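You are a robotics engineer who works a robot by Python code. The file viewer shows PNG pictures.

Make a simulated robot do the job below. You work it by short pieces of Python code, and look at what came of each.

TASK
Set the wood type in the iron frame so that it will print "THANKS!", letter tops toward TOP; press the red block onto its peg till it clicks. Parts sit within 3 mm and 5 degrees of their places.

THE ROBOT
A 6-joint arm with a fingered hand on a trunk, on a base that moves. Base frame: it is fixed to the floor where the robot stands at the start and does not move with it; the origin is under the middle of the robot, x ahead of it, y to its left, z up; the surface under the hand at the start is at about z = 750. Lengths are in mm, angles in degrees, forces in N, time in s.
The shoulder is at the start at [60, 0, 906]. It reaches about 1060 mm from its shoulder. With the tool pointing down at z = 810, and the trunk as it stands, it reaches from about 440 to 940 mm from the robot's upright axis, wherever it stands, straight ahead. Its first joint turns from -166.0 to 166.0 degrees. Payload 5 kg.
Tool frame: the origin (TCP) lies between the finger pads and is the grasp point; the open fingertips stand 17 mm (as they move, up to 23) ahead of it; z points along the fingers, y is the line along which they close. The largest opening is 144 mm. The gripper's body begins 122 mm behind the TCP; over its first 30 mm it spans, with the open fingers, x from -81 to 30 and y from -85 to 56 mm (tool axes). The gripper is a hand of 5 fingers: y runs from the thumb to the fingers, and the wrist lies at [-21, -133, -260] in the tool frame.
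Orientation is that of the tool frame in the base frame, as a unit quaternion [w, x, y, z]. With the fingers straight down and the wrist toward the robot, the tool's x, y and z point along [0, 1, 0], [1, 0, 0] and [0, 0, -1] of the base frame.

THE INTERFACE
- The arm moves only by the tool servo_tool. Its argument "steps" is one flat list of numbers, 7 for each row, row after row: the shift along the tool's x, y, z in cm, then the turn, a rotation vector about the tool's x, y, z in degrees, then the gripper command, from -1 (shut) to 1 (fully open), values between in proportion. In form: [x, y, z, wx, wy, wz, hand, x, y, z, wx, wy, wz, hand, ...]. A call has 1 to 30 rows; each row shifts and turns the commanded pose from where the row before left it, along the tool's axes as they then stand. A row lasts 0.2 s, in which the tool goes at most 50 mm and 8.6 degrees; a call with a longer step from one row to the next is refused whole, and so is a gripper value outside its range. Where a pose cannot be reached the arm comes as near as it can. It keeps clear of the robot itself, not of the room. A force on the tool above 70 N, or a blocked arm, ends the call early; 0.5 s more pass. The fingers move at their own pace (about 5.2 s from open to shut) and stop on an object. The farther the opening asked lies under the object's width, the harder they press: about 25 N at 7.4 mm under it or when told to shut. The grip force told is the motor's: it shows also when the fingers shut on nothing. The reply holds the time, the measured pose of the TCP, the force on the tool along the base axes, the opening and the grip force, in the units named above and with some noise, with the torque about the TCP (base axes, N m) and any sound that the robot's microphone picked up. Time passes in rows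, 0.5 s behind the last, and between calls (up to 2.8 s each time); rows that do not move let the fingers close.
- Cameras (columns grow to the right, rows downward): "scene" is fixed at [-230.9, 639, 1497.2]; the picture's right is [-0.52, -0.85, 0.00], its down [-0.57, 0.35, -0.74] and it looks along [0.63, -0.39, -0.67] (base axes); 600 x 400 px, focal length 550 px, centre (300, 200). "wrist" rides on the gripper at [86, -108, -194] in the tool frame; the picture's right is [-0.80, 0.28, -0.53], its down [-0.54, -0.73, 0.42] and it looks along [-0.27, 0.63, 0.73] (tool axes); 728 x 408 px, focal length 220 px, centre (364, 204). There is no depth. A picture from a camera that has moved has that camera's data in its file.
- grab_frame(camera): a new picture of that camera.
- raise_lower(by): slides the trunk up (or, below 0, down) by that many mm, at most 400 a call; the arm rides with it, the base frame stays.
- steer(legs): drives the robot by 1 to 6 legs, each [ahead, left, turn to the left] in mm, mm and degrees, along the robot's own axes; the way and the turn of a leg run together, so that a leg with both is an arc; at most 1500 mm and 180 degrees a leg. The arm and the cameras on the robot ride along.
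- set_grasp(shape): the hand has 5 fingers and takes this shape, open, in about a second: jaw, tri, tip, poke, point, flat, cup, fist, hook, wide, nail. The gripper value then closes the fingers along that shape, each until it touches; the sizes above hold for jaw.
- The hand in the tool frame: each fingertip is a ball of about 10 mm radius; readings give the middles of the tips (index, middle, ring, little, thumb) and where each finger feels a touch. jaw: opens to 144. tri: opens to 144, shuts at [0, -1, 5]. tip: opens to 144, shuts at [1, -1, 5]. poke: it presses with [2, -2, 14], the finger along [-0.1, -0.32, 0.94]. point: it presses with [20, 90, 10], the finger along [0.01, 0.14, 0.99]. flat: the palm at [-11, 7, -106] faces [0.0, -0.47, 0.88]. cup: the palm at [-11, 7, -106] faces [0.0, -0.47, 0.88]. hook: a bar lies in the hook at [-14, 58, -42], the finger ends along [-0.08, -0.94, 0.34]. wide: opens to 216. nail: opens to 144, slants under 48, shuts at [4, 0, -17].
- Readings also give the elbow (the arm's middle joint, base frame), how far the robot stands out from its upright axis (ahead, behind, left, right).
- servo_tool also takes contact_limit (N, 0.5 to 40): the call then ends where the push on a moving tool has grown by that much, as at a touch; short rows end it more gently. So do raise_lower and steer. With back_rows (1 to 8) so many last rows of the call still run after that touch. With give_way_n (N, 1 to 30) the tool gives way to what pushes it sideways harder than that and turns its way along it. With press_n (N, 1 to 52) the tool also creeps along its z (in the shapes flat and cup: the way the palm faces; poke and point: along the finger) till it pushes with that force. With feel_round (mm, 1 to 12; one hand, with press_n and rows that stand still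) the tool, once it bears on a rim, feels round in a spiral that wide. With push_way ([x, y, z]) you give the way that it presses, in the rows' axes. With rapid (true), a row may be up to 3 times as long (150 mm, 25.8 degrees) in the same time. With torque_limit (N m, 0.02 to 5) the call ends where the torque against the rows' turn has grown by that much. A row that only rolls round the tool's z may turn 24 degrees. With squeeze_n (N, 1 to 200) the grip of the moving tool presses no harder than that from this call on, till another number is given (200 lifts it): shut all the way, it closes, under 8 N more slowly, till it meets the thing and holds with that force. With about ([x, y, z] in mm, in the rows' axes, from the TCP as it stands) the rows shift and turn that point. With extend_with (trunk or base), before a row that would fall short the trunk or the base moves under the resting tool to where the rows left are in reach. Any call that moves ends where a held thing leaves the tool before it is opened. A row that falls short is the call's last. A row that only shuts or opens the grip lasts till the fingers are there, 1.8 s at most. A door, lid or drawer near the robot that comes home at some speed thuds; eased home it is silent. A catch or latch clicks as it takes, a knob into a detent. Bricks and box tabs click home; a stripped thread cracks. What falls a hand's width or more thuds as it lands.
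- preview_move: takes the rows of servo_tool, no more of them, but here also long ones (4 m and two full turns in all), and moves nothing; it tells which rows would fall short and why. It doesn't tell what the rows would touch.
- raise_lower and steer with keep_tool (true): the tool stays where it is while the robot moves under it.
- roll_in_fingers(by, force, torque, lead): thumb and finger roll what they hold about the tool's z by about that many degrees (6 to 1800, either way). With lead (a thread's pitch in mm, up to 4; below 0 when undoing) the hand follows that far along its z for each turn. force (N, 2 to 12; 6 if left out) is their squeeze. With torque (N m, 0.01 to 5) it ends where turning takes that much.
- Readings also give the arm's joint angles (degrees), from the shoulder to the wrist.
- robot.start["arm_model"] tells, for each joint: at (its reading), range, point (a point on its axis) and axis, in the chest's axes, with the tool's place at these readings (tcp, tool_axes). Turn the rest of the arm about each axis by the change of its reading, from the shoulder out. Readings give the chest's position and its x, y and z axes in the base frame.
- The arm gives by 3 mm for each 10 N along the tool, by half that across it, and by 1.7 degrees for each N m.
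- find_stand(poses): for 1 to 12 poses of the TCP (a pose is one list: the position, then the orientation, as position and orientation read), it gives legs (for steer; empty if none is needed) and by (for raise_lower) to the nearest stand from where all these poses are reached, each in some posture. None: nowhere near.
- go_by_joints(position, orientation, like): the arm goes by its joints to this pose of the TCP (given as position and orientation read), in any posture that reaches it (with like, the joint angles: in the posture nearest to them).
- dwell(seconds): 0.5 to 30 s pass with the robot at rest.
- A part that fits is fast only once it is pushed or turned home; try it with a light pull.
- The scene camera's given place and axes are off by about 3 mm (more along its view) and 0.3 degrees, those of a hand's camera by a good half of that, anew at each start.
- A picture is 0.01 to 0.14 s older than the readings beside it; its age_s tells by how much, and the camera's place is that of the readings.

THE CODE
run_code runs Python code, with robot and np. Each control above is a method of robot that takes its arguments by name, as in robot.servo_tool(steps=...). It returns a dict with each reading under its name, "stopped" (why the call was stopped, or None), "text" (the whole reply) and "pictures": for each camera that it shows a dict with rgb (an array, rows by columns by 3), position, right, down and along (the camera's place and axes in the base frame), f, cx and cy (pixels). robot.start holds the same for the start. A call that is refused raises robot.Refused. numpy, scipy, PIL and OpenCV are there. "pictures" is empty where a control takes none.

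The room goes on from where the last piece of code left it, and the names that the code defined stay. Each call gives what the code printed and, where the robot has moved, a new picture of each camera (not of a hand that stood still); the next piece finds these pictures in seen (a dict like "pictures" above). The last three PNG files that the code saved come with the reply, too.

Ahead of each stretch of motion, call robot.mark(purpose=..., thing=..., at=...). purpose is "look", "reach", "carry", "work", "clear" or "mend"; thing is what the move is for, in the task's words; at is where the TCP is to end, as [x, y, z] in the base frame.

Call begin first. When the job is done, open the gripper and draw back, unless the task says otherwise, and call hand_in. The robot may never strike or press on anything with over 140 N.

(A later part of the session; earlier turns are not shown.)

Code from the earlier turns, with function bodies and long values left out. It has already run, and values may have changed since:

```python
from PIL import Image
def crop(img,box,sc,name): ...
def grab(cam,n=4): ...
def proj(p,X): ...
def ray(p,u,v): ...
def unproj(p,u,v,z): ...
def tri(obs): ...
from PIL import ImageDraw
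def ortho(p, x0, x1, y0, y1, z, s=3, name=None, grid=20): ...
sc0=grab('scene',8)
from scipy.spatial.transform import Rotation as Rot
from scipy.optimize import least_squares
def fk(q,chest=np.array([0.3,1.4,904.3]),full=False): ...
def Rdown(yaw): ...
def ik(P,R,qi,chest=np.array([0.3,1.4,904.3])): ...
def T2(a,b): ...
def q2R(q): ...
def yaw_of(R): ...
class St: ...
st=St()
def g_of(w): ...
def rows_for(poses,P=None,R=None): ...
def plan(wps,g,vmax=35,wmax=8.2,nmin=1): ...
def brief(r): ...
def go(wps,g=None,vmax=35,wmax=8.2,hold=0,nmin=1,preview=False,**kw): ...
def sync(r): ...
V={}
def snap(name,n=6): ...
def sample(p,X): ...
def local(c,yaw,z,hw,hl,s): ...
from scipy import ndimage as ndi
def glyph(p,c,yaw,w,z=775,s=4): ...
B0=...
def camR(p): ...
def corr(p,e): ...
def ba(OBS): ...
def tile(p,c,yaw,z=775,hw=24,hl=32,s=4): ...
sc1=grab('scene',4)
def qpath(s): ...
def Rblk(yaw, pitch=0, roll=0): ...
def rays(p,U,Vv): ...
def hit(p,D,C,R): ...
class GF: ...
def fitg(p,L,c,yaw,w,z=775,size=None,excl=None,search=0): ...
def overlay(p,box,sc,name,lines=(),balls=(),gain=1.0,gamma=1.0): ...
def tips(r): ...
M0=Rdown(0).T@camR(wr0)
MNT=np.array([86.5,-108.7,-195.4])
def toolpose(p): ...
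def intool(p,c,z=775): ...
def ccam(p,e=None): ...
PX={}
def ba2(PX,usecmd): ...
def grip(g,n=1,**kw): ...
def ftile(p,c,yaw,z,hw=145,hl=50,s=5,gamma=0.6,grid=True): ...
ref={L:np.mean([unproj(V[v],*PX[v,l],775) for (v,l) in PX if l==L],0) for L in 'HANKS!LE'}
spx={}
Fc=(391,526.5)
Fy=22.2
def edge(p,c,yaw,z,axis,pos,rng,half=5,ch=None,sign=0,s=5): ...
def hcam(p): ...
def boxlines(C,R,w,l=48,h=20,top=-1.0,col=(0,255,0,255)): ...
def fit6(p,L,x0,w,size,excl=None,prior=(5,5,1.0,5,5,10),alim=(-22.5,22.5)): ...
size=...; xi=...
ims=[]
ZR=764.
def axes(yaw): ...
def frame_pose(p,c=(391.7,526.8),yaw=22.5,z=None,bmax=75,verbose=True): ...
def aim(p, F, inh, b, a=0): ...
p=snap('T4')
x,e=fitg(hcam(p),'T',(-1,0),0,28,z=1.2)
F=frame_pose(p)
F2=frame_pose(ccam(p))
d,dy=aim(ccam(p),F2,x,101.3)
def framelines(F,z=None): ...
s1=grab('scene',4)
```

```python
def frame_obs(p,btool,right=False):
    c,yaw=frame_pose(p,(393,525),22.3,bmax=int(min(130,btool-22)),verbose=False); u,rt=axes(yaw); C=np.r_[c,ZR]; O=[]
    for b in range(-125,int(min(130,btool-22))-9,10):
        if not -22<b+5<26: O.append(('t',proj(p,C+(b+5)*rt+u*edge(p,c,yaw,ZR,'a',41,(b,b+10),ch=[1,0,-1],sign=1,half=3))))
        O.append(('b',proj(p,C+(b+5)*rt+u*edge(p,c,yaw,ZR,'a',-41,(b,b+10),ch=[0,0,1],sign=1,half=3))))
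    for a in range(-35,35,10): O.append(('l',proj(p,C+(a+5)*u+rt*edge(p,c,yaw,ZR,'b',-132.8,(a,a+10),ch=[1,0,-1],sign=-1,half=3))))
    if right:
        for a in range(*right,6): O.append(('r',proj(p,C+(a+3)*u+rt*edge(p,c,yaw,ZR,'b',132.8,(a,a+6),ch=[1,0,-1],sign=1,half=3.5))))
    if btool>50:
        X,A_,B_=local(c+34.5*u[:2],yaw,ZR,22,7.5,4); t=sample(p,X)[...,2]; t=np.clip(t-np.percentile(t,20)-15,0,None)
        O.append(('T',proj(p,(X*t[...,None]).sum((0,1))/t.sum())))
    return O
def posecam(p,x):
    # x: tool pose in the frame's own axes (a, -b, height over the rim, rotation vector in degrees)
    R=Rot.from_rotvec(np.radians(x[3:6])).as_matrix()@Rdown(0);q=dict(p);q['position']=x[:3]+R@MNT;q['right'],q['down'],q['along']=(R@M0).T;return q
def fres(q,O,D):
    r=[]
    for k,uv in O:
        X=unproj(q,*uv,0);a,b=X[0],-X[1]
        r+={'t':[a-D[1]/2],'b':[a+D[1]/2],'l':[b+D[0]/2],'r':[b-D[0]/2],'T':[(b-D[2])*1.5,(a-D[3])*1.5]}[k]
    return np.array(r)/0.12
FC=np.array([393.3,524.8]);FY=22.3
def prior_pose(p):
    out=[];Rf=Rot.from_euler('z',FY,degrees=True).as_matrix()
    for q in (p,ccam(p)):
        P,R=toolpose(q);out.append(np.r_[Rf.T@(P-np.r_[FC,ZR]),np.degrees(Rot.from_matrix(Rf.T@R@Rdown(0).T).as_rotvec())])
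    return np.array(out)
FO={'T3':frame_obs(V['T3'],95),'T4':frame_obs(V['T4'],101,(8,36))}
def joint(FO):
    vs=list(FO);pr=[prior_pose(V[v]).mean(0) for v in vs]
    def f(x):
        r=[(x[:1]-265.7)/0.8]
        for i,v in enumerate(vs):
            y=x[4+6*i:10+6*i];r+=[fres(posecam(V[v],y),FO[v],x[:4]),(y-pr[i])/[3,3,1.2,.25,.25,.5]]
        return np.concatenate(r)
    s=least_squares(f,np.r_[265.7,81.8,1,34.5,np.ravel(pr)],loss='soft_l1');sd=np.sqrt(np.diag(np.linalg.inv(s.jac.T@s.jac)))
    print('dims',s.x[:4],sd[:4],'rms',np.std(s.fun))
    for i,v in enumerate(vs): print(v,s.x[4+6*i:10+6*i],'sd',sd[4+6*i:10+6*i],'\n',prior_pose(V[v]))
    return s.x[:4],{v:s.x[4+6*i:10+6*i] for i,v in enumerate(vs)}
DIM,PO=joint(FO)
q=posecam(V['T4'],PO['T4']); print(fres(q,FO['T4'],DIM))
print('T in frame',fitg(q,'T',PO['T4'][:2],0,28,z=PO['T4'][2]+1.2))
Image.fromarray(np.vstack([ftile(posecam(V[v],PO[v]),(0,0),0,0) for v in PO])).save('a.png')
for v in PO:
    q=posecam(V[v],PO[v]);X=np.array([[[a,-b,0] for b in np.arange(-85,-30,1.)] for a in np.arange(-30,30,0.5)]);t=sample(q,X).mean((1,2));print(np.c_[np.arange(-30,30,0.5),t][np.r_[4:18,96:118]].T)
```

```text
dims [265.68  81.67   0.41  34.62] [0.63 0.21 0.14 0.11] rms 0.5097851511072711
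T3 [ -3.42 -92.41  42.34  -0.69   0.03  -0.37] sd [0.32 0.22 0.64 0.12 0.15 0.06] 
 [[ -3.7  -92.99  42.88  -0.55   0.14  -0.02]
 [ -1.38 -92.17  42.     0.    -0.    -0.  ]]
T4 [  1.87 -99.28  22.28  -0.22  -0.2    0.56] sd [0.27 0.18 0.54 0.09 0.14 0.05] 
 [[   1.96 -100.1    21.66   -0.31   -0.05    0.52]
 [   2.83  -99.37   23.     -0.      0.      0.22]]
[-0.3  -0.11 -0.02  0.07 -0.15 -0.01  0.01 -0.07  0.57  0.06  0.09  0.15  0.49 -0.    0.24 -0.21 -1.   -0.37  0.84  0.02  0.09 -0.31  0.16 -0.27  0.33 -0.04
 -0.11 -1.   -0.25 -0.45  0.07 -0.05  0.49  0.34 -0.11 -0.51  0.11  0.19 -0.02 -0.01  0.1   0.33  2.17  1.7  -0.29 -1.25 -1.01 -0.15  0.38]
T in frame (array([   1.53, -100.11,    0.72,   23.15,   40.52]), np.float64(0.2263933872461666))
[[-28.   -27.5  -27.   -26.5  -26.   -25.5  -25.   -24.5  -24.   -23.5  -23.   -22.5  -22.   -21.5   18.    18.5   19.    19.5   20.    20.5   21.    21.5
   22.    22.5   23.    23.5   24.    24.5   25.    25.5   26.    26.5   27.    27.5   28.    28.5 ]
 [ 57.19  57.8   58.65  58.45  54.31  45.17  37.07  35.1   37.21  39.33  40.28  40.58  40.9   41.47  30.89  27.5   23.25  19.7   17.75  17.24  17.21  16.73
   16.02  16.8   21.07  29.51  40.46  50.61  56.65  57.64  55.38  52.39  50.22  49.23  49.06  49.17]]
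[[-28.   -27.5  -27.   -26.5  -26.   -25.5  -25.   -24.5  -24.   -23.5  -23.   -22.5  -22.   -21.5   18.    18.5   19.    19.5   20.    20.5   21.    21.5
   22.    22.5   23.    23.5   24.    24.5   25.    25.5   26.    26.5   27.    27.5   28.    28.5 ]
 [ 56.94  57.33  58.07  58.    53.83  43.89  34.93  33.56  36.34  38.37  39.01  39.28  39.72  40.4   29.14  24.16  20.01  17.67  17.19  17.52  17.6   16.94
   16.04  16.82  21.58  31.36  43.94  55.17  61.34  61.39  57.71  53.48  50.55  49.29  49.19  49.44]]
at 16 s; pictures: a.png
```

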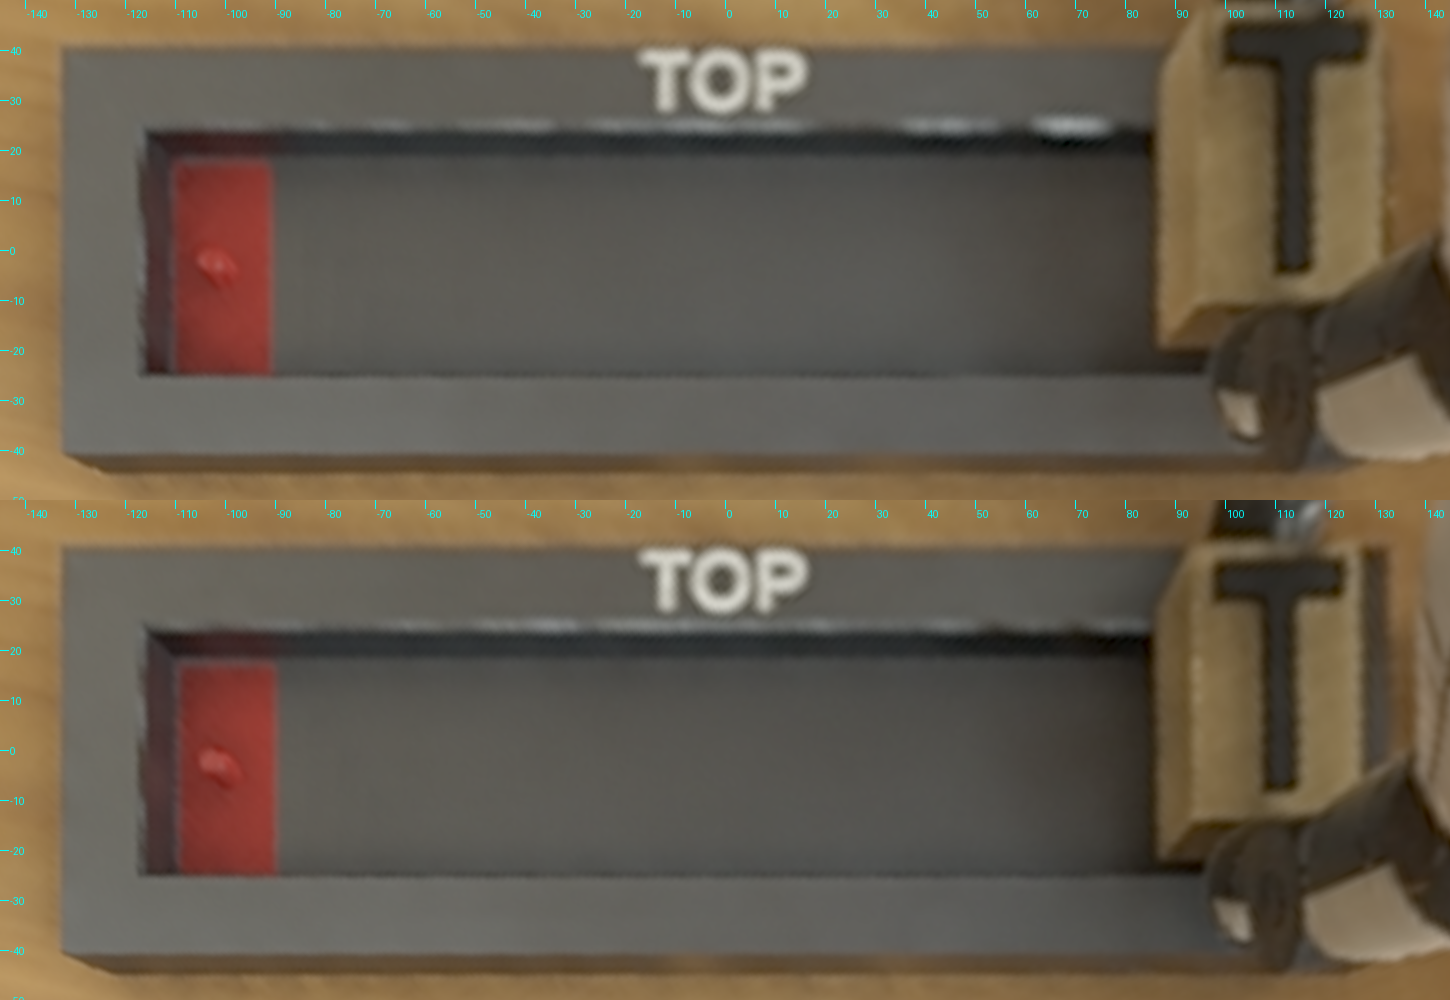

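```python
U,RT=axes(FY)
tg=st.P+(-1.5)*U+1.5*RT; yw=st.yaw-0.7
robot.mark(purpose="carry",thing="wood type T",at=[float(tg[0]),float(tg[1]),778])
r=go([(tg[0],tg[1],786.3,yw),(tg[0],tg[1],775,yw)],vmax=1.6,contact_limit=2.5)
print(r['text'])
p=snap('T5'); x,e=fitg(hcam(p),'T',(-1,0),0,28,z=1.2); print(x,e)
FO['T5']=frame_obs(p,102); DIM,PO=joint(FO)
overlay(p,(280,190,420,330),7,'a.png',gamma=0.6)
s1=grab('scene',4); overlay(s1,(160,200,250,290),10,'b.png',gamma=0.6)
```

```text
t 17.4 stop stopped in row 5: the force on the tool changed by as much as was asked; the commanded pose now lies on the row's line, as far along as the tool got pos [431.2, 431.5, 784.7] yaw 22.02 zaxis [-0.03 -0.25] F [0.1, -0.7, 0.6] T [0.01, 0.0, 0.03] w 42.6 gf 8.7
   tips [0.0, 30.0, 5.3] [-0.4, -34.5, 3.4] q [-54.8, 7.5, 0.0, 118.0, -51.0, 33.5, 57.2] chest [-0.2, 2.2, 906.2] cmd [431.2 431.5 784.7] 22.02
    {'touch': [[-0.4, 22.8, 5.2], None, None, None, [-0.4, -25.1, 4.4]], "joints allow a turn about the tool's z of": [190.0, -10.0], 'stopped in row 5': "the force on the tool changed by as much as was asked; the commanded pose now lies on the row's line, as far along as the tool got"}
time: 17.4
position: [431.2, 431.5, 784.7]
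orientation: [0.001, 0.559, 0.829, -0.002]
force: [0.1, -0.7, 0.6]
torque: [0.01, 0.0, 0.03]
width: 42.6
grasp_force: 8.7
shape: tip
fingertips: [[0.0, 30.0, 5.3], [-11.5, -2.7, -83.8], [-35.6, -6.2, -93.0], [-53.6, -7.6, -100.2], [-0.4, -34.5, 3.4]]
touch: [[-0.4, 22.8, 5.2], -, -, -, [-0.4, -25.1, 4.4]]
joint angles: [-54.8, 7.5, 0.0, 118.0, -51.0, 33.5, 57.2]
elbow: [109.7, 70.8, 1249.3]
joints allow a turn about the tool's z of: [190.0, -10.0]
trunk travel left (down, up): [-315.0, 275.0]
robot x, y, heading: [-2.0, -0.1, 0.0]
stands out: [501.0, 319.0, 484.0, 319.0]
chest position: [-0.2, 2.2, 906.2]
chest axes: [[1.0, 0.0, -0.0004], [0.0, 1.0, -0.0014], [0.0004, 0.0014, 1.0]]
stopped in row 5: the force on the tool changed by as much as was asked; the commanded pose now lies on the row's line, as far along as the tool got
[-0.53 -0.82  0.44 23.33 40.48] 0.24801494486148415
dims [265.78  81.69   0.42  34.65] [0.59 0.19 0.13 0.1 ] rms 0.4663776583614674
T3 [ -3.46 -92.43  42.43  -0.69   0.04  -0.37] sd [0.29 0.21 0.61 0.11 0.13 0.05] 
 [[ -3.7  -92.99  42.88  -0.55   0.14  -0.02]
 [ -1.38 -92.17  42.     0.    -0.    -0.  ]]
T4 [  1.84 -99.3   22.36  -0.21  -0.19   0.56] sd [0.26 0.17 0.51 0.09 0.13 0.05] 
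 [[   1.96 -100.1    21.66   -0.31   -0.05    0.52]
 [   2.83  -99.37   23.     -0.      0.      0.22]]
T5 [   0.   -100.15   19.24   -0.17   -0.09   -0.11] sd [0.28 0.18 0.56 0.09 0.13 0.05] 
 [[  -0.69 -101.52   18.72   -0.21    0.11   -0.21]
 [  -0.34 -100.7    20.7    -0.      0.     -0.28]]
at 17 s; pictures: scene, wrist, a.png, b.png
```

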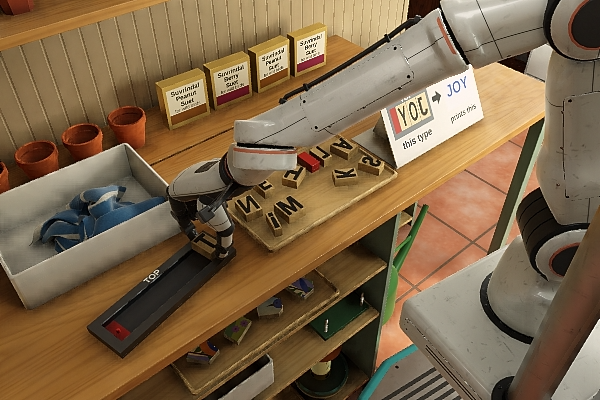

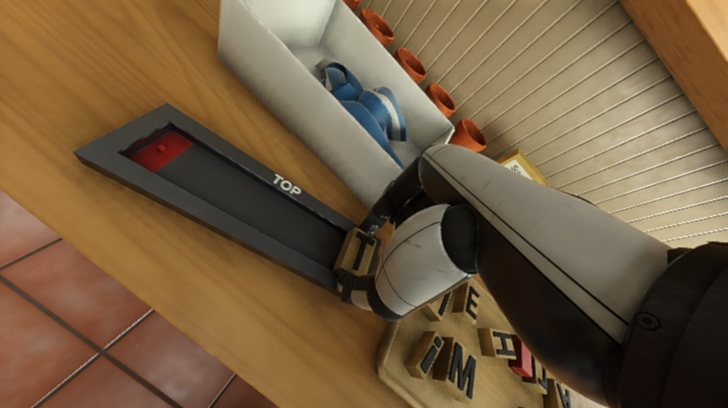

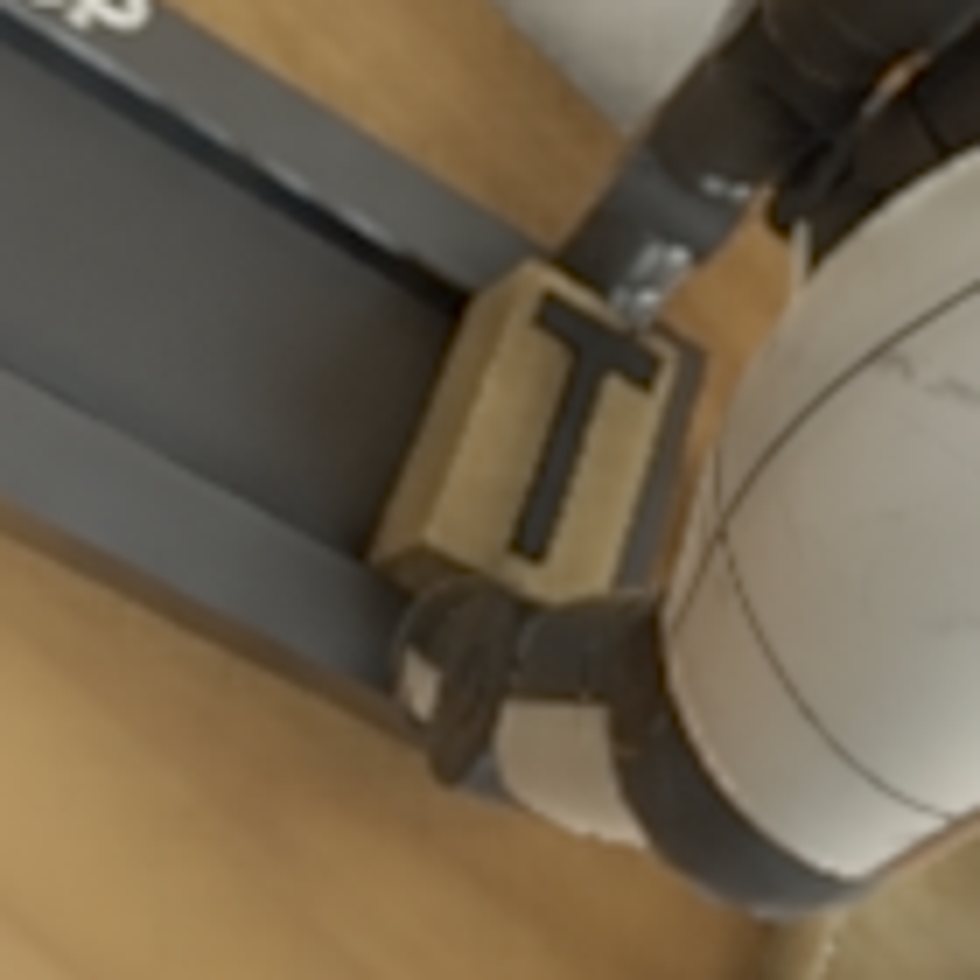

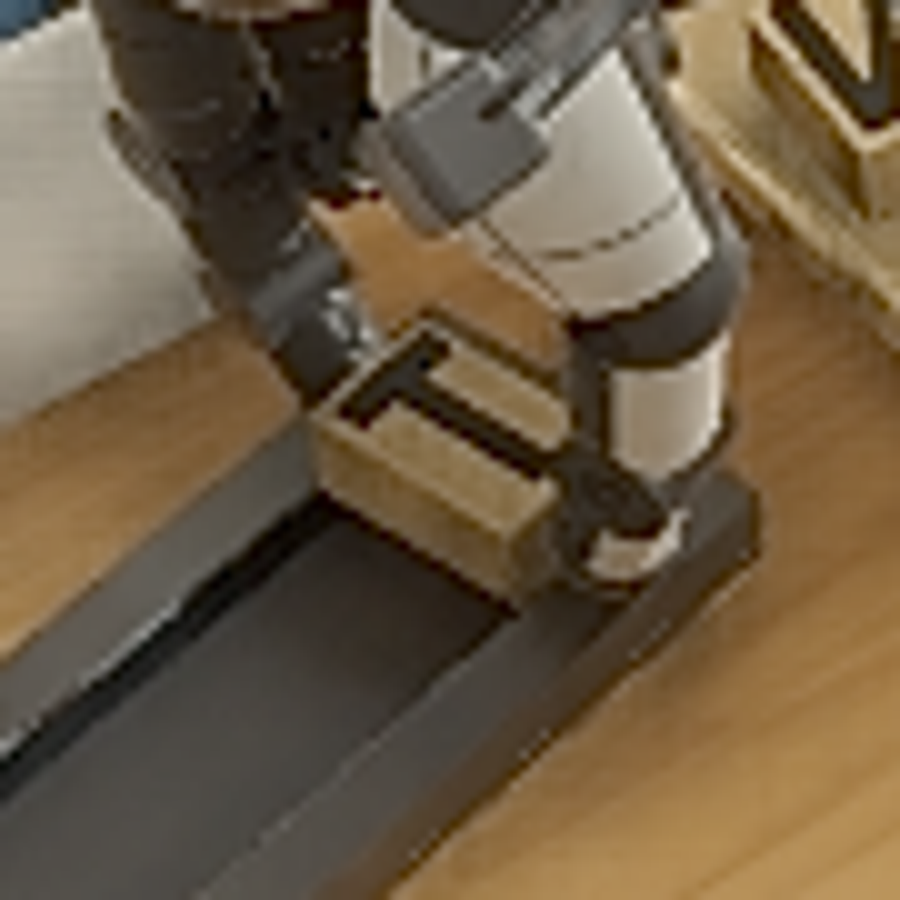

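```python
q=posecam(V['T5'],PO['T5'])
x,e=fitg(q,'T',PO['T5'][:2],0,28,z=PO['T5'][2]+1.2);print(x)
# scene camera in frame axes
def to_frame(p,c,yaw,z=ZR):
    Rf=Rot.from_euler('z',yaw,degrees=True).as_matrix();q=dict(p);q['position']=Rf.T@(p['position']-np.r_[c,z])
    for k in ['right','down','along']: q[k]=Rf.T@p[k]
    return q
u,rt=axes(22.2); SC=np.array(Fc)+(-2.3*u+3.3*rt)[:2]; SY=22.08
Image.fromarray(np.hstack([ftile(q,(0,-100),0,0,hw=35,hl=45,s=11),ftile(to_frame(s1,SC,SY),(0,-100),0,0,hw=35,hl=45,s=11)])).save('a.png')
```

```text
[  -0.53 -100.97    0.33   23.37   40.53]
at 17 s; pictures: a.png
```

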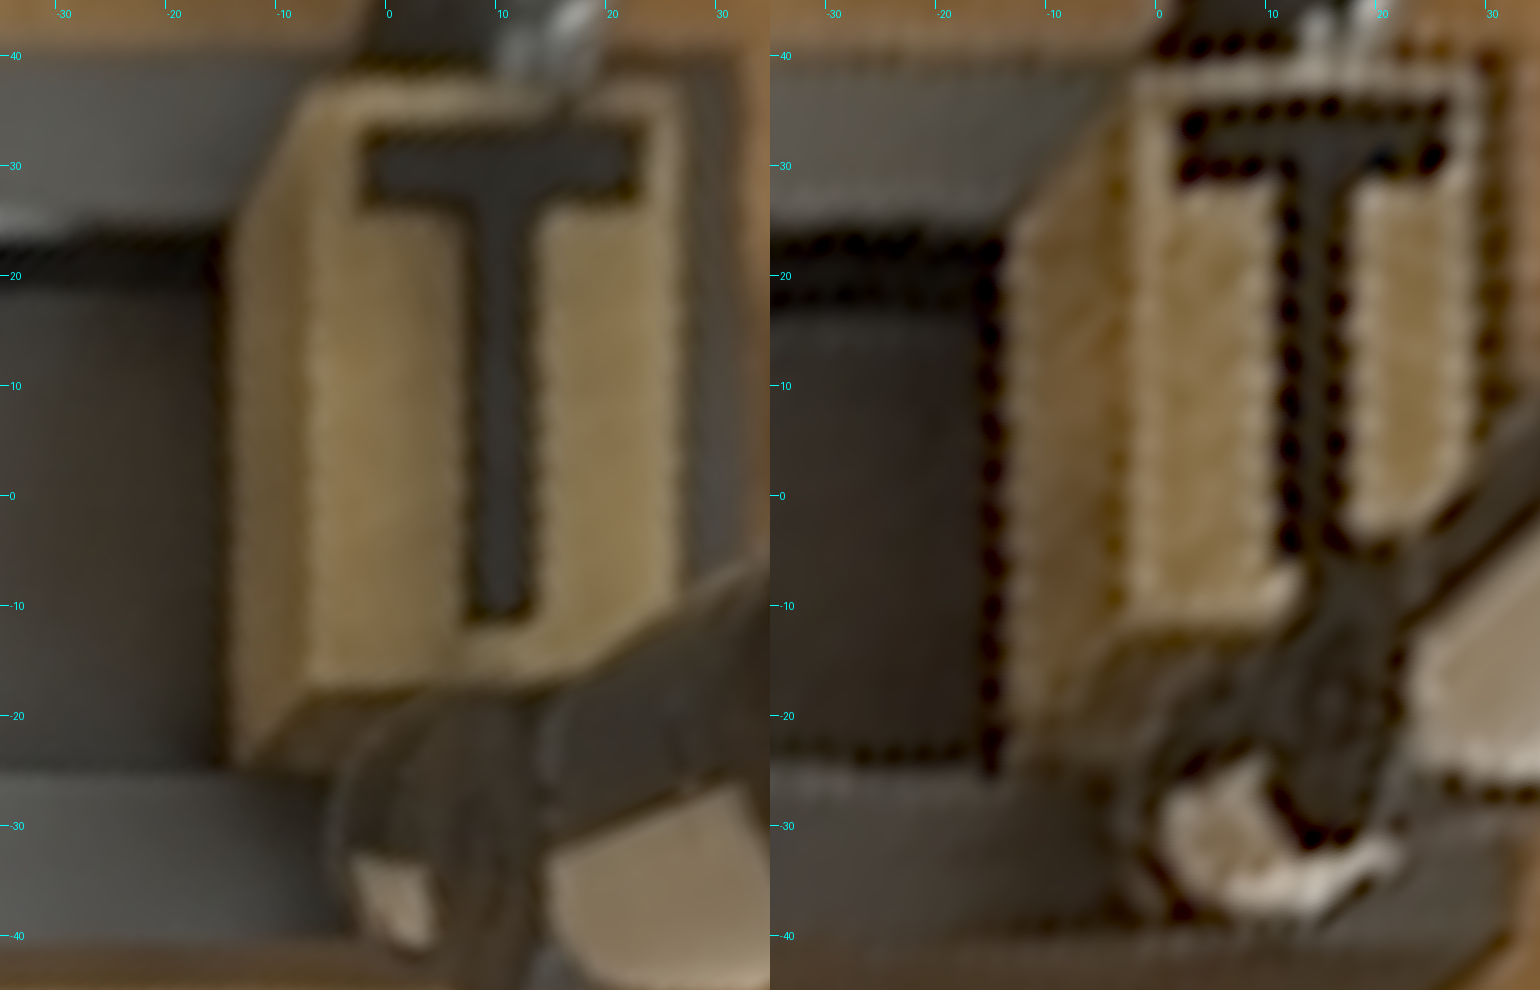

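```python
st.P=np.array([tg[0],tg[1],783.6]); st.yaw=yw; st.R=Rdown(yw)
def go(wps,g=None,vmax=35,wmax=8.2,hold=0,nmin=1,preview=False,**kw):
    g=st.g if g is None else g
    Q=plan(wps,g,vmax,wmax,nmin); Q=np.vstack([Q]+[Q[-1:]]*hold)
    if preview:
        k=int(np.ceil(len(Q)/30)); QQ=Q[::-1][::k][::-1]
        pr=robot.preview_move(steps=rows_for([(q[:3],Rdown(q[3]),g) for q in QQ])); print(len(Q),pr['text'].split('fingertips')[0]); return Q
    return run(Q,g,**kw)
def run(Q,g=None,**kw):
    Q=np.array(Q,float); G=np.broadcast_to(st.g if g is None else g,len(Q))
    for i in range(0,len(Q),30):
        QQ=Q[i:i+30]
        r=robot.servo_tool(steps=rows_for([(q[:3],Rdown(q[3]),gg) for q,gg in zip(QQ,G[i:i+30])]),**kw)
        st.g=float(G[i:i+30][-1]); st.last=r; end=QQ[-1]
        if r['stopped']:
            W=np.vstack([[*st.P,st.yaw],QQ]);t=np.linspace(0,len(W)-1,50*len(W));D=np.stack([np.interp(t,range(len(W)),W[:,k]) for k in range(4)],1)
            end=D[np.argmin(np.linalg.norm(D[:,:3]-r['position'],axis=1))]
        st.P=end[:3].copy(); st.yaw=float(end[3]); st.R=Rdown(st.yaw)
        if r['stopped']: break
    brief(r); return r
tg=st.P+0.8*U+0.7*RT; yw=st.yaw-0.25
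r=run([(tg[0],tg[1],z,yw) for z in [784.2,783.8,782.5,781,779.5,778,776.5,775]],contact_limit=2.5)
p=snap('T6'); x,e=fitg(hcam(p),'T',(-1,0),0,28,z=1.2); print(x,e)
FO['T6']=frame_obs(p,102); DIM,PO=joint(FO)
q=posecam(p,PO['T6']);print(fitg(q,'T',PO['T6'][:2],0,28,z=PO['T6'][2]+1.2))
s1=grab('scene',4)
Image.fromarray(np.hstack([ftile(q,(0,-100),0,0,hw=35,hl=45,s=10),ftile(to_frame(s1,SC,SY),(0,-100),0,0,hw=35,hl=45,s=10)])).save('a.png')
```

```text
t 19.0 stop stopped in row 5: the force on the tool changed by as much as was asked; the commanded pose now lies on the row's line, as far along as the tool got pos [432.8, 429.7, 784.1] yaw 21.60 zaxis [-0.13 -0.19] F [-1.0, 0.3, 0.7] T [0.03, -0.01, -0.01] w 42.6 gf 8.7
   tips [0.0, 30.0, 5.3] [-0.4, -34.5, 3.4] q [-54.6, 7.6, 0.0, 117.9, -51.2, 33.8, 57.5] chest [-0.2, 2.2, 906.2] cmd [433.52 431.73 784.03] 21.64
    {'touch': [[-0.2, 23.1, 6.4], None, None, None, [-1.1, -25.0, 3.0]], "joints allow a turn about the tool's z of": [190.0, -10.0], 'stopped in row 5': "the force on the tool changed by as much as was asked; the commanded pose now lies on the row's line, as far along as the tool got"}
[-0.46 -0.89  0.35 23.3  40.45] 0.24062909618738162
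dims [265.83  81.7    0.44  34.67] [0.56 0.18 0.13 0.09] rms 0.44949594279911187
T3 [ -3.46 -92.44  42.48  -0.69   0.05  -0.37] sd [0.28 0.2  0.59 0.11 0.12 0.05] 
 [[ -3.7  -92.99  42.88  -0.55   0.14  -0.02]
 [ -1.38 -92.17  42.     0.    -0.    -0.  ]]
T4 [  1.83 -99.31  22.4   -0.21  -0.18   0.56] sd [0.24 0.17 0.49 0.08 0.12 0.04] 
 [[   1.96 -100.1    21.66   -0.31   -0.05    0.52]
 [   2.83  -99.37   23.     -0.      0.      0.22]]
T5 [  -0.01 -100.17   19.29   -0.16   -0.07   -0.11] sd [0.26 0.17 0.53 0.08 0.12 0.05] 
 [[  -0.69 -101.52   18.72   -0.21    0.11   -0.21]
 [  -0.34 -100.7    20.7    -0.      0.     -0.28]]
T6 [   1.26 -101.77   19.21   -0.24   -0.09   -0.64] sd [0.26 0.17 0.53 0.09 0.12 0.05] 
 [[   0.33 -103.38   19.01   -0.2     0.05   -0.67]
 [   1.9  -101.37   20.03    0.     -0.     -0.66]]
(array([   0.8 , -102.64,   -0.3 ,   23.34,   40.49]), np.float64(0.24218769511090912))
at 19 s; pictures: scene, wrist, a.png
```

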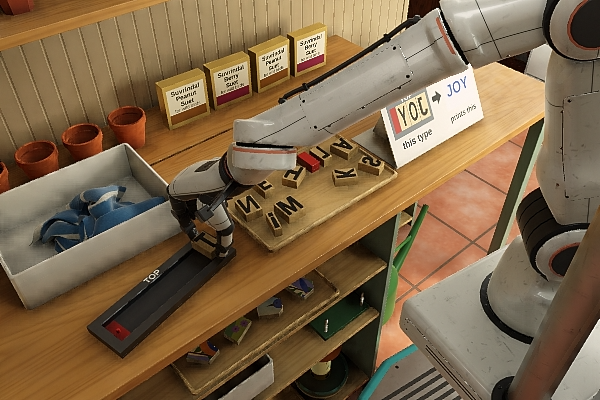

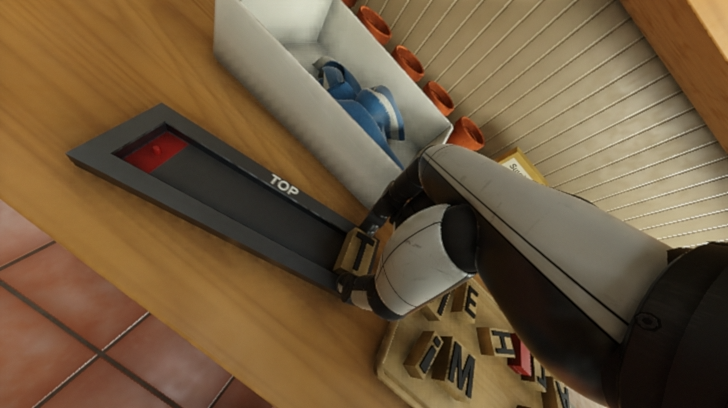

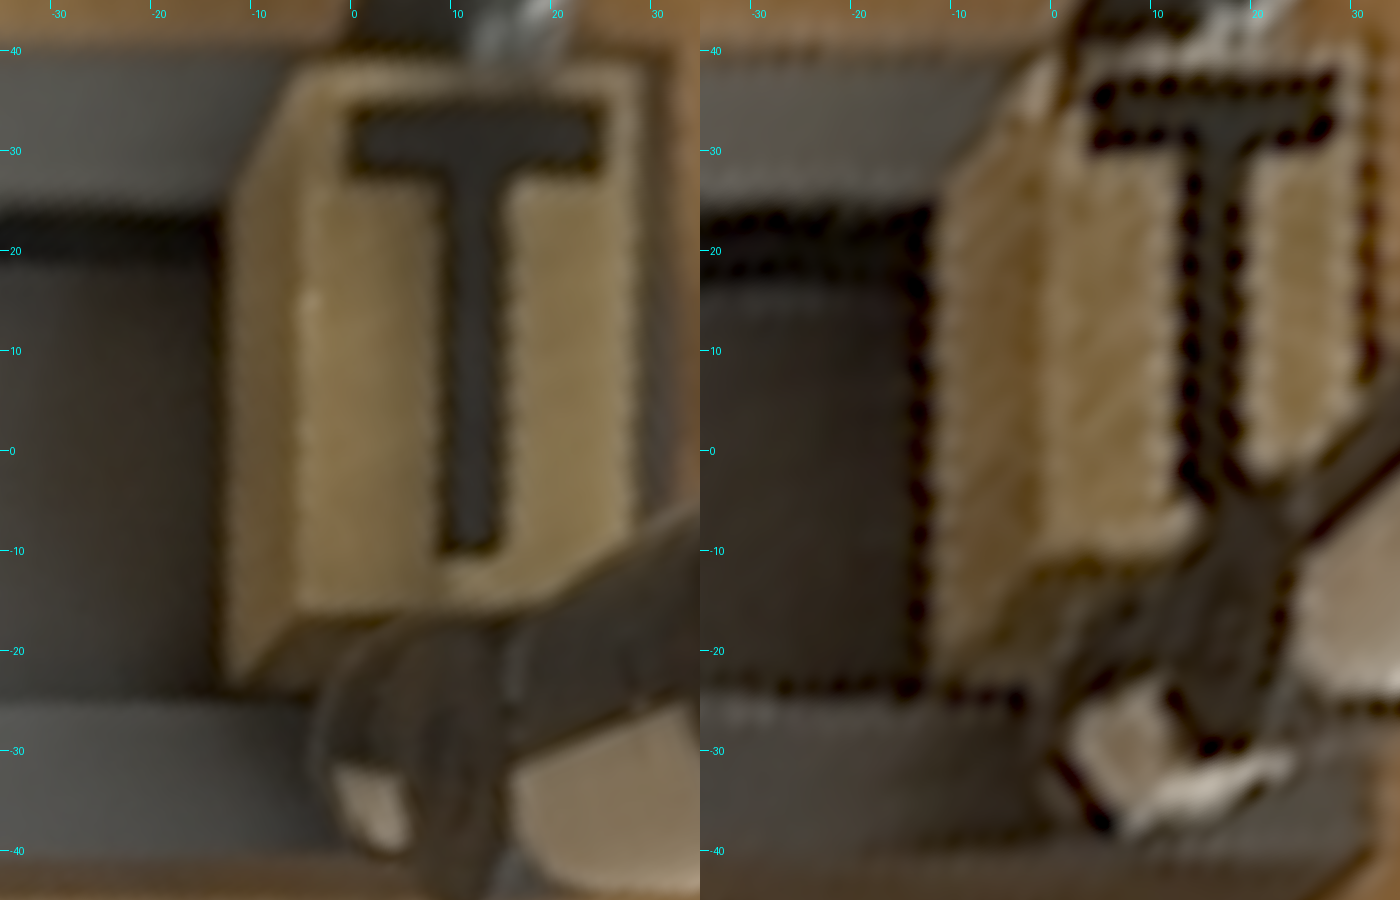

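```python
def locate(name,btool,right=False):
    p=V[name];O=frame_obs(p,btool,right);FO[name]=O;pr=prior_pose(p).mean(0)
    s=least_squares(lambda y:np.r_[fres(posecam(p,y),O,DIM),(y-pr)/[3,3,1.2,.25,.25,.5]],pr,loss='soft_l1');PO[name]=s.x
    print('tool in frame',s.x,'cmd',prior_pose(p)[1],'rms %.2f'%np.std(s.fun)); return posecam(p,s.x)
def show(q,b,name='a.png',z=0,hw=35,s=10):
    s1=grab('scene',4)
    Image.fromarray(np.hstack([ftile(q,(0,-b),0,z,hw=hw,hl=45,s=s),ftile(to_frame(s1,SC,SY),(0,-b),0,z,hw=hw,hl=45,s=s)])).save(name)
tg=st.P-0.7*U-1.0*RT; yw=st.yaw+0.2
r=run([(tg[0],tg[1],z,yw) for z in [784.0,783.5,782.5,781,779.5,778,776.5,775]],contact_limit=4)
p=snap('T7'); q=locate('T7',102); print(fitg(q,'T',PO['T7'][:2],0,28,z=PO['T7'][2]+1.2),fitg(hcam(p),'T',(-1,0),0,28,z=1.2)); show(q,100)
```

```text
t 20.6 stop stopped in row 5: the force on the tool changed by as much as was asked; the commanded pose now lies on the row's line, as far along as the tool got pos [432.1, 432.1, 784.4] yaw 21.51 zaxis [-0.03 -0.25] F [0.3, -0.1, 0.5] T [0.01, -0.03, -0.03] w 42.8 gf 8.8
   tips [0.3, 30.7, 5.8] [-0.9, -33.6, 3.9] q [-54.8, 7.7, 0.0, 117.7, -51.4, 34.0, 57.7] chest [-0.3, 2.2, 906.2] cmd [432.5  432.39 784.  ] 21.84
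    {'touch': [[0.3, 23.3, 6.6], None, None, None, [-0.7, -25.1, 3.6]], "joints allow a turn about the tool's z of": [190.0, -10.0], 'stopped in row 5': "the force on the tool changed by as much as was asked; the commanded pose now lies on the row's line, as far along as the tool got"}
tool in frame [  1.33 -99.97  19.29  -0.2   -0.13  -0.63] cmd [   1.2  -100.38   20.     -0.     -0.     -0.46] rms 0.38
(array([   1.43, -101.07,    1.42,   23.57,   40.21]), np.float64(0.19638348222658583)) (array([ 0.11, -1.11,  2.06, 23.48, 40.16]), np.float64(0.1952965287620071))
at 21 s; pictures: scene, wrist, a.png
```

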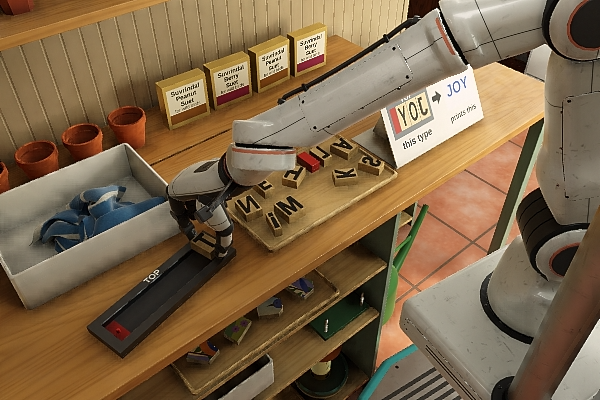

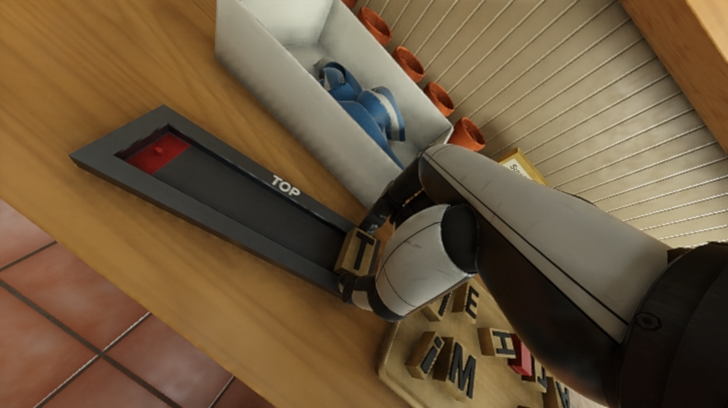

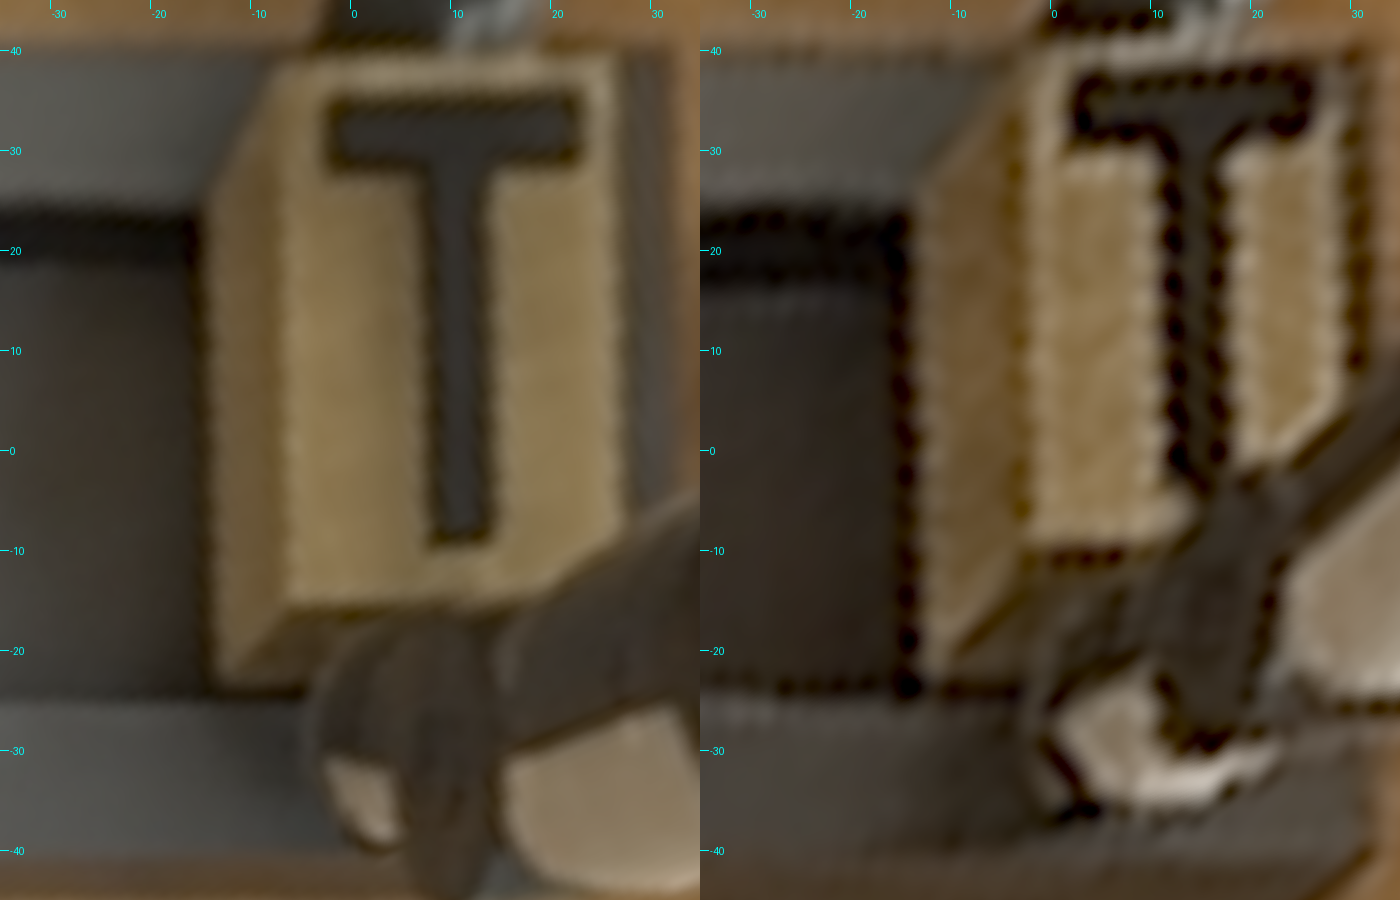

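```python
def tpose(q,h=19.5):
    # q: x,y,z,yaw,pitch ; pitch>0 lowers the thumb side, about the held block's underside
    R0=Rdown(q[3]);R=R0@Rot.from_rotvec([-np.radians(q[4]),0,0]).as_matrix()
    return np.array(q[:3])+R0@[0,0,h]-R@[0,0,h],R
P_,R_=tpose([0,0,0,0,5]); print('thumb end z',(P_+R_@[0,-24,19.5]),(P_+R_@[0,24,19.5]))
def runt(Q,g=None,**kw):
    Q=np.array(Q,float); G=np.broadcast_to(st.g if g is None else g,len(Q)); assert len(Q)<=30
    r=robot.servo_tool(steps=rows_for([(*tpose(q),gg) for q,gg in zip(Q,G)]),**kw); st.last=r; st.g=float(G[-1]); end=Q[-1]
    if r['stopped']:
        import re
        k=int(re.search(r'row (\d+)',r['stopped']).group(1)) if 'row ' in r['stopped'] else len(Q)
        end=Q[min(k,len(Q))-1].copy(); end[2]=r['position'][2]
    st.P,st.R=tpose(end); st.yaw=float(end[3]); brief(r); return r
assert (P_+R_@[0,-24,19.5])[2]<(P_+R_@[0,24,19.5])[2]
P0=st.P.copy(); yw=st.yaw-1.2
def fp(da,db,dz,pitch=0): return [*(P0+da*U+db*RT+[0,0,dz]),yw,pitch]
Q=[fp(0,-0.5,2.5,1),fp(0,-2.5,3.5,5),fp(0,-2.5,1.5,5),fp(0,-2.5,-0.6,5),fp(-1.4,-2.5,-0.8,5),fp(-2.8,-2.5,-0.8,5),fp(-2.8,-2.5,-1.8,3.5),fp(-2.6,-2.5,-2.8,1.5),fp(-1.8,-2.5,-3.3,0)]
robot.mark(purpose="carry",thing="wood type T",at=list(map(float,Q[-1][:3])))
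r=runt(Q,contact_limit=8)
p=snap('T8'); q=locate('T8',100); print(fitg(q,'T',PO['T8'][:2],0,28,z=PO['T8'][2]+1.2),fitg(hcam(p),'T',(-1,0),0,28,z=1.2)); show(q,100)
```

```text
thumb end z [-23.91   0.   -21.59] [ 23.91   0.   -17.41]
t 22.2 stop stopped in row 6: the force on the tool changed by as much as was asked; the commanded pose now lies on the row's line, as far along as the tool got pos [428.1, 433.4, 785.7] yaw 20.71 zaxis [4.54 1.73] F [-1.1, -0.4, 0.4] T [0.01, 0.07, 0.0] w 42.1 gf 9.4
   tips [0.3, 30.7, 5.8] [-0.4, -33.3, 3.6] q [-57.0, 6.0, 0.0, 121.5, -64.8, 32.8, 73.3] chest [-0.3, 2.2, 906.1] cmd [427.37 433.04 785.63] 20.64
    {'touch': [[-0.3, 23.7, 6.3], None, None, None, [0.9, -26.4, 6.0]], "joints allow a turn about the tool's z of": [190.0, -10.0], 'stopped in row 6': "the force on the tool changed by as much as was asked; the commanded pose now lies on the row's line, as far along as the tool got"}
tool in frame [ -0.93 -97.72  22.03  -0.09  -5.01  -1.47] cmd [ -3.3  -97.83  21.63  -0.     0.    -1.66] rms 1.53
(array([ -0.02, -98.12,  -2.82,  23.84,  42.21]), np.float64(0.1762102580200547)) (array([ 0.82, -0.35,  0.75, 23.71, 40.03]), np.float64(0.21265610101401583))
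at 22 s; pictures: scene, wrist, a.png
```

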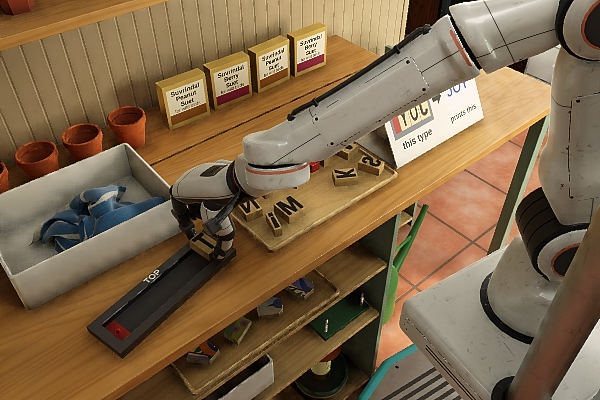

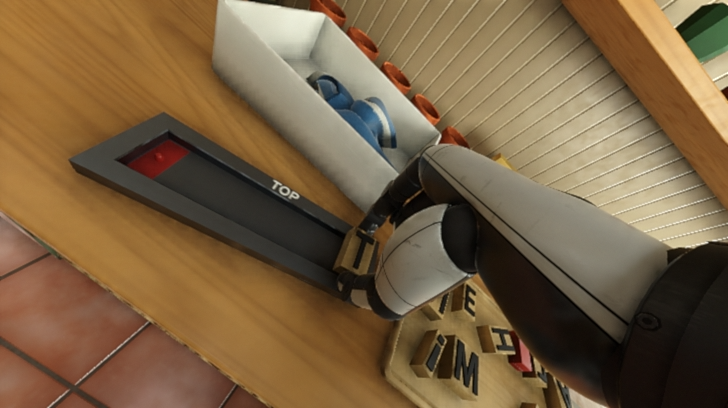

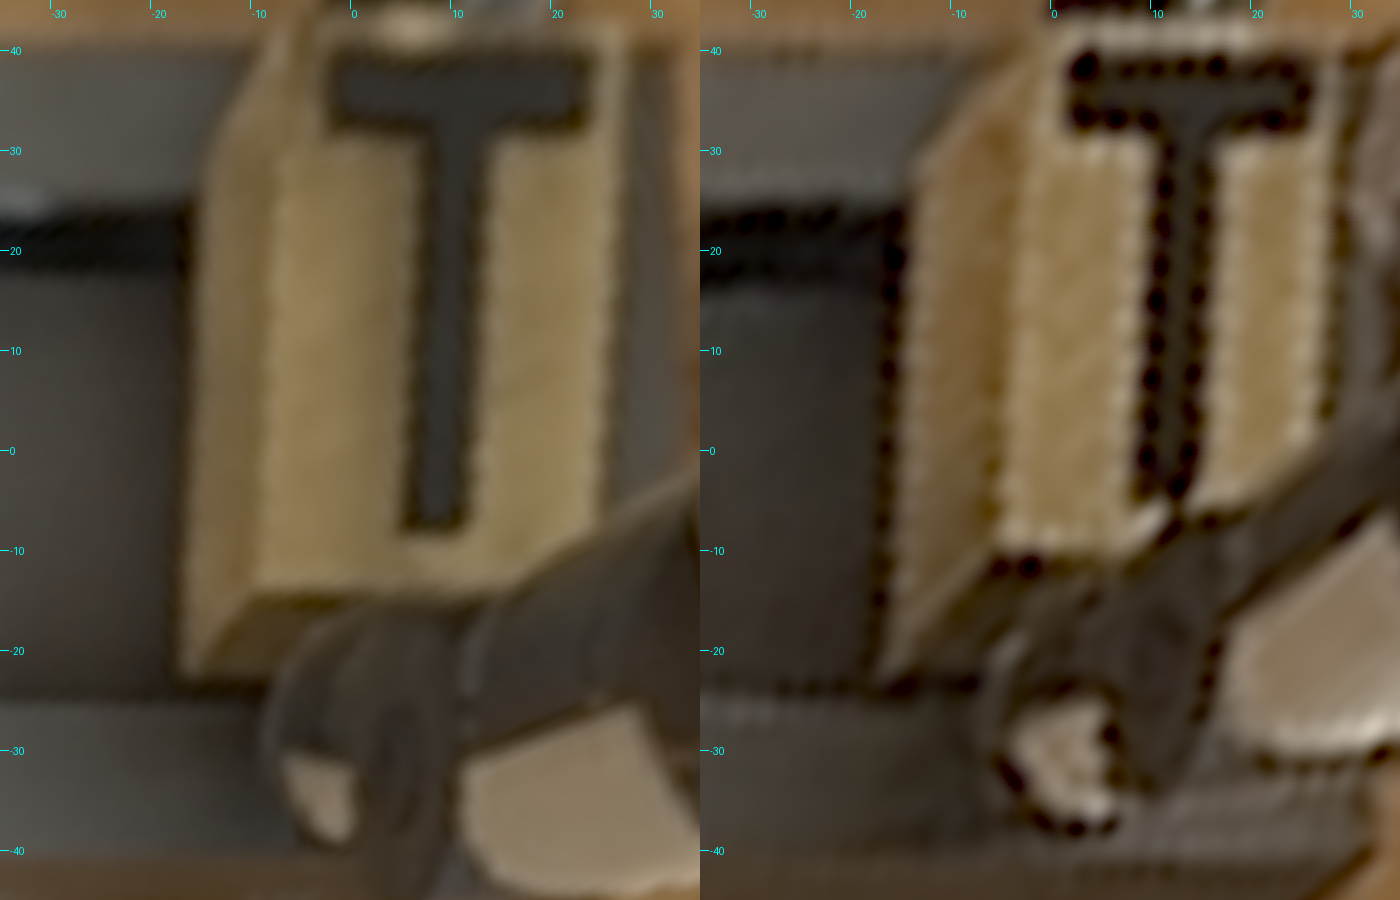

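```python
def tipsH(r): return [Rdown(0)@np.array(r['fingertips'][i]) for i in (0,4)]
ims=[]
for v in ['a1','T1']:
    t=tipsH(V[v]['r']); ims.append(np.array(overlay(hcam(V[v]),(315,195,400,325),8,None,balls=[(c,10) for c in t],lines=[([c,c+[0,0,-15]],(255,0,0,255)) for c in t],gamma=0.5)))
Image.fromarray(np.hstack(ims)).save('a.png')
# scene camera, corrected by the letters and the frame
def fsc(e):
    q=corr(sc0,e); r=[(unproj(q,*spx[L],775)-ref[L])[:2]/0.5 for L in spx]
    for b in (-130,130):
        u,rt=axes(SY); uv=proj(sc0,np.r_[SC,ZR]+b*rt); r.append((unproj(q,*uv,ZR)-(np.r_[FC,ZR]+b*RT))[:2]/0.7)
    return np.r_[np.concatenate(r),e[:3]/[3,3,5],e[3:]/0.3]
s=least_squares(fsc,np.zeros(6));ES=s.x;print(ES,np.std(s.fun))
P,R=toolpose(V['a2']);P=P-[0.7,1.2,0];t=[P+R@V['a2']['r']['fingertips'][i] for i in (0,4)]
overlay(corr(sc1,ES),(275,150,365,205),15,'b.png',balls=[(c,10) for c in t],lines=[([c,c+[0,0,-15]],(255,0,0,255)) for c in t],gamma=0.5)
s1=grab('scene',12); x=PO['T8'];R=Rot.from_rotvec(np.radians(x[3:6])).as_matrix()@Rdown(0);t=[x[:3]+R@st.last['fingertips'][i] for i in (0,4)]
overlay(to_frame(s1,SC,SY),(170,205,245,275),14,'c.png',balls=[(c,10) for c in t],lines=[([c,c+[0,0,-15]],(255,0,0,255)) for c in t],gamma=0.5); print(t)
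```

```text
[-4.19  3.16  6.    0.11 -0.09  0.04] 1.393346854856658
[array([ 30.16, -98.22,  18.93]), array([-33.79, -97.27,  15.53])]
at 22 s; pictures: a.png, b.png, c.png
```

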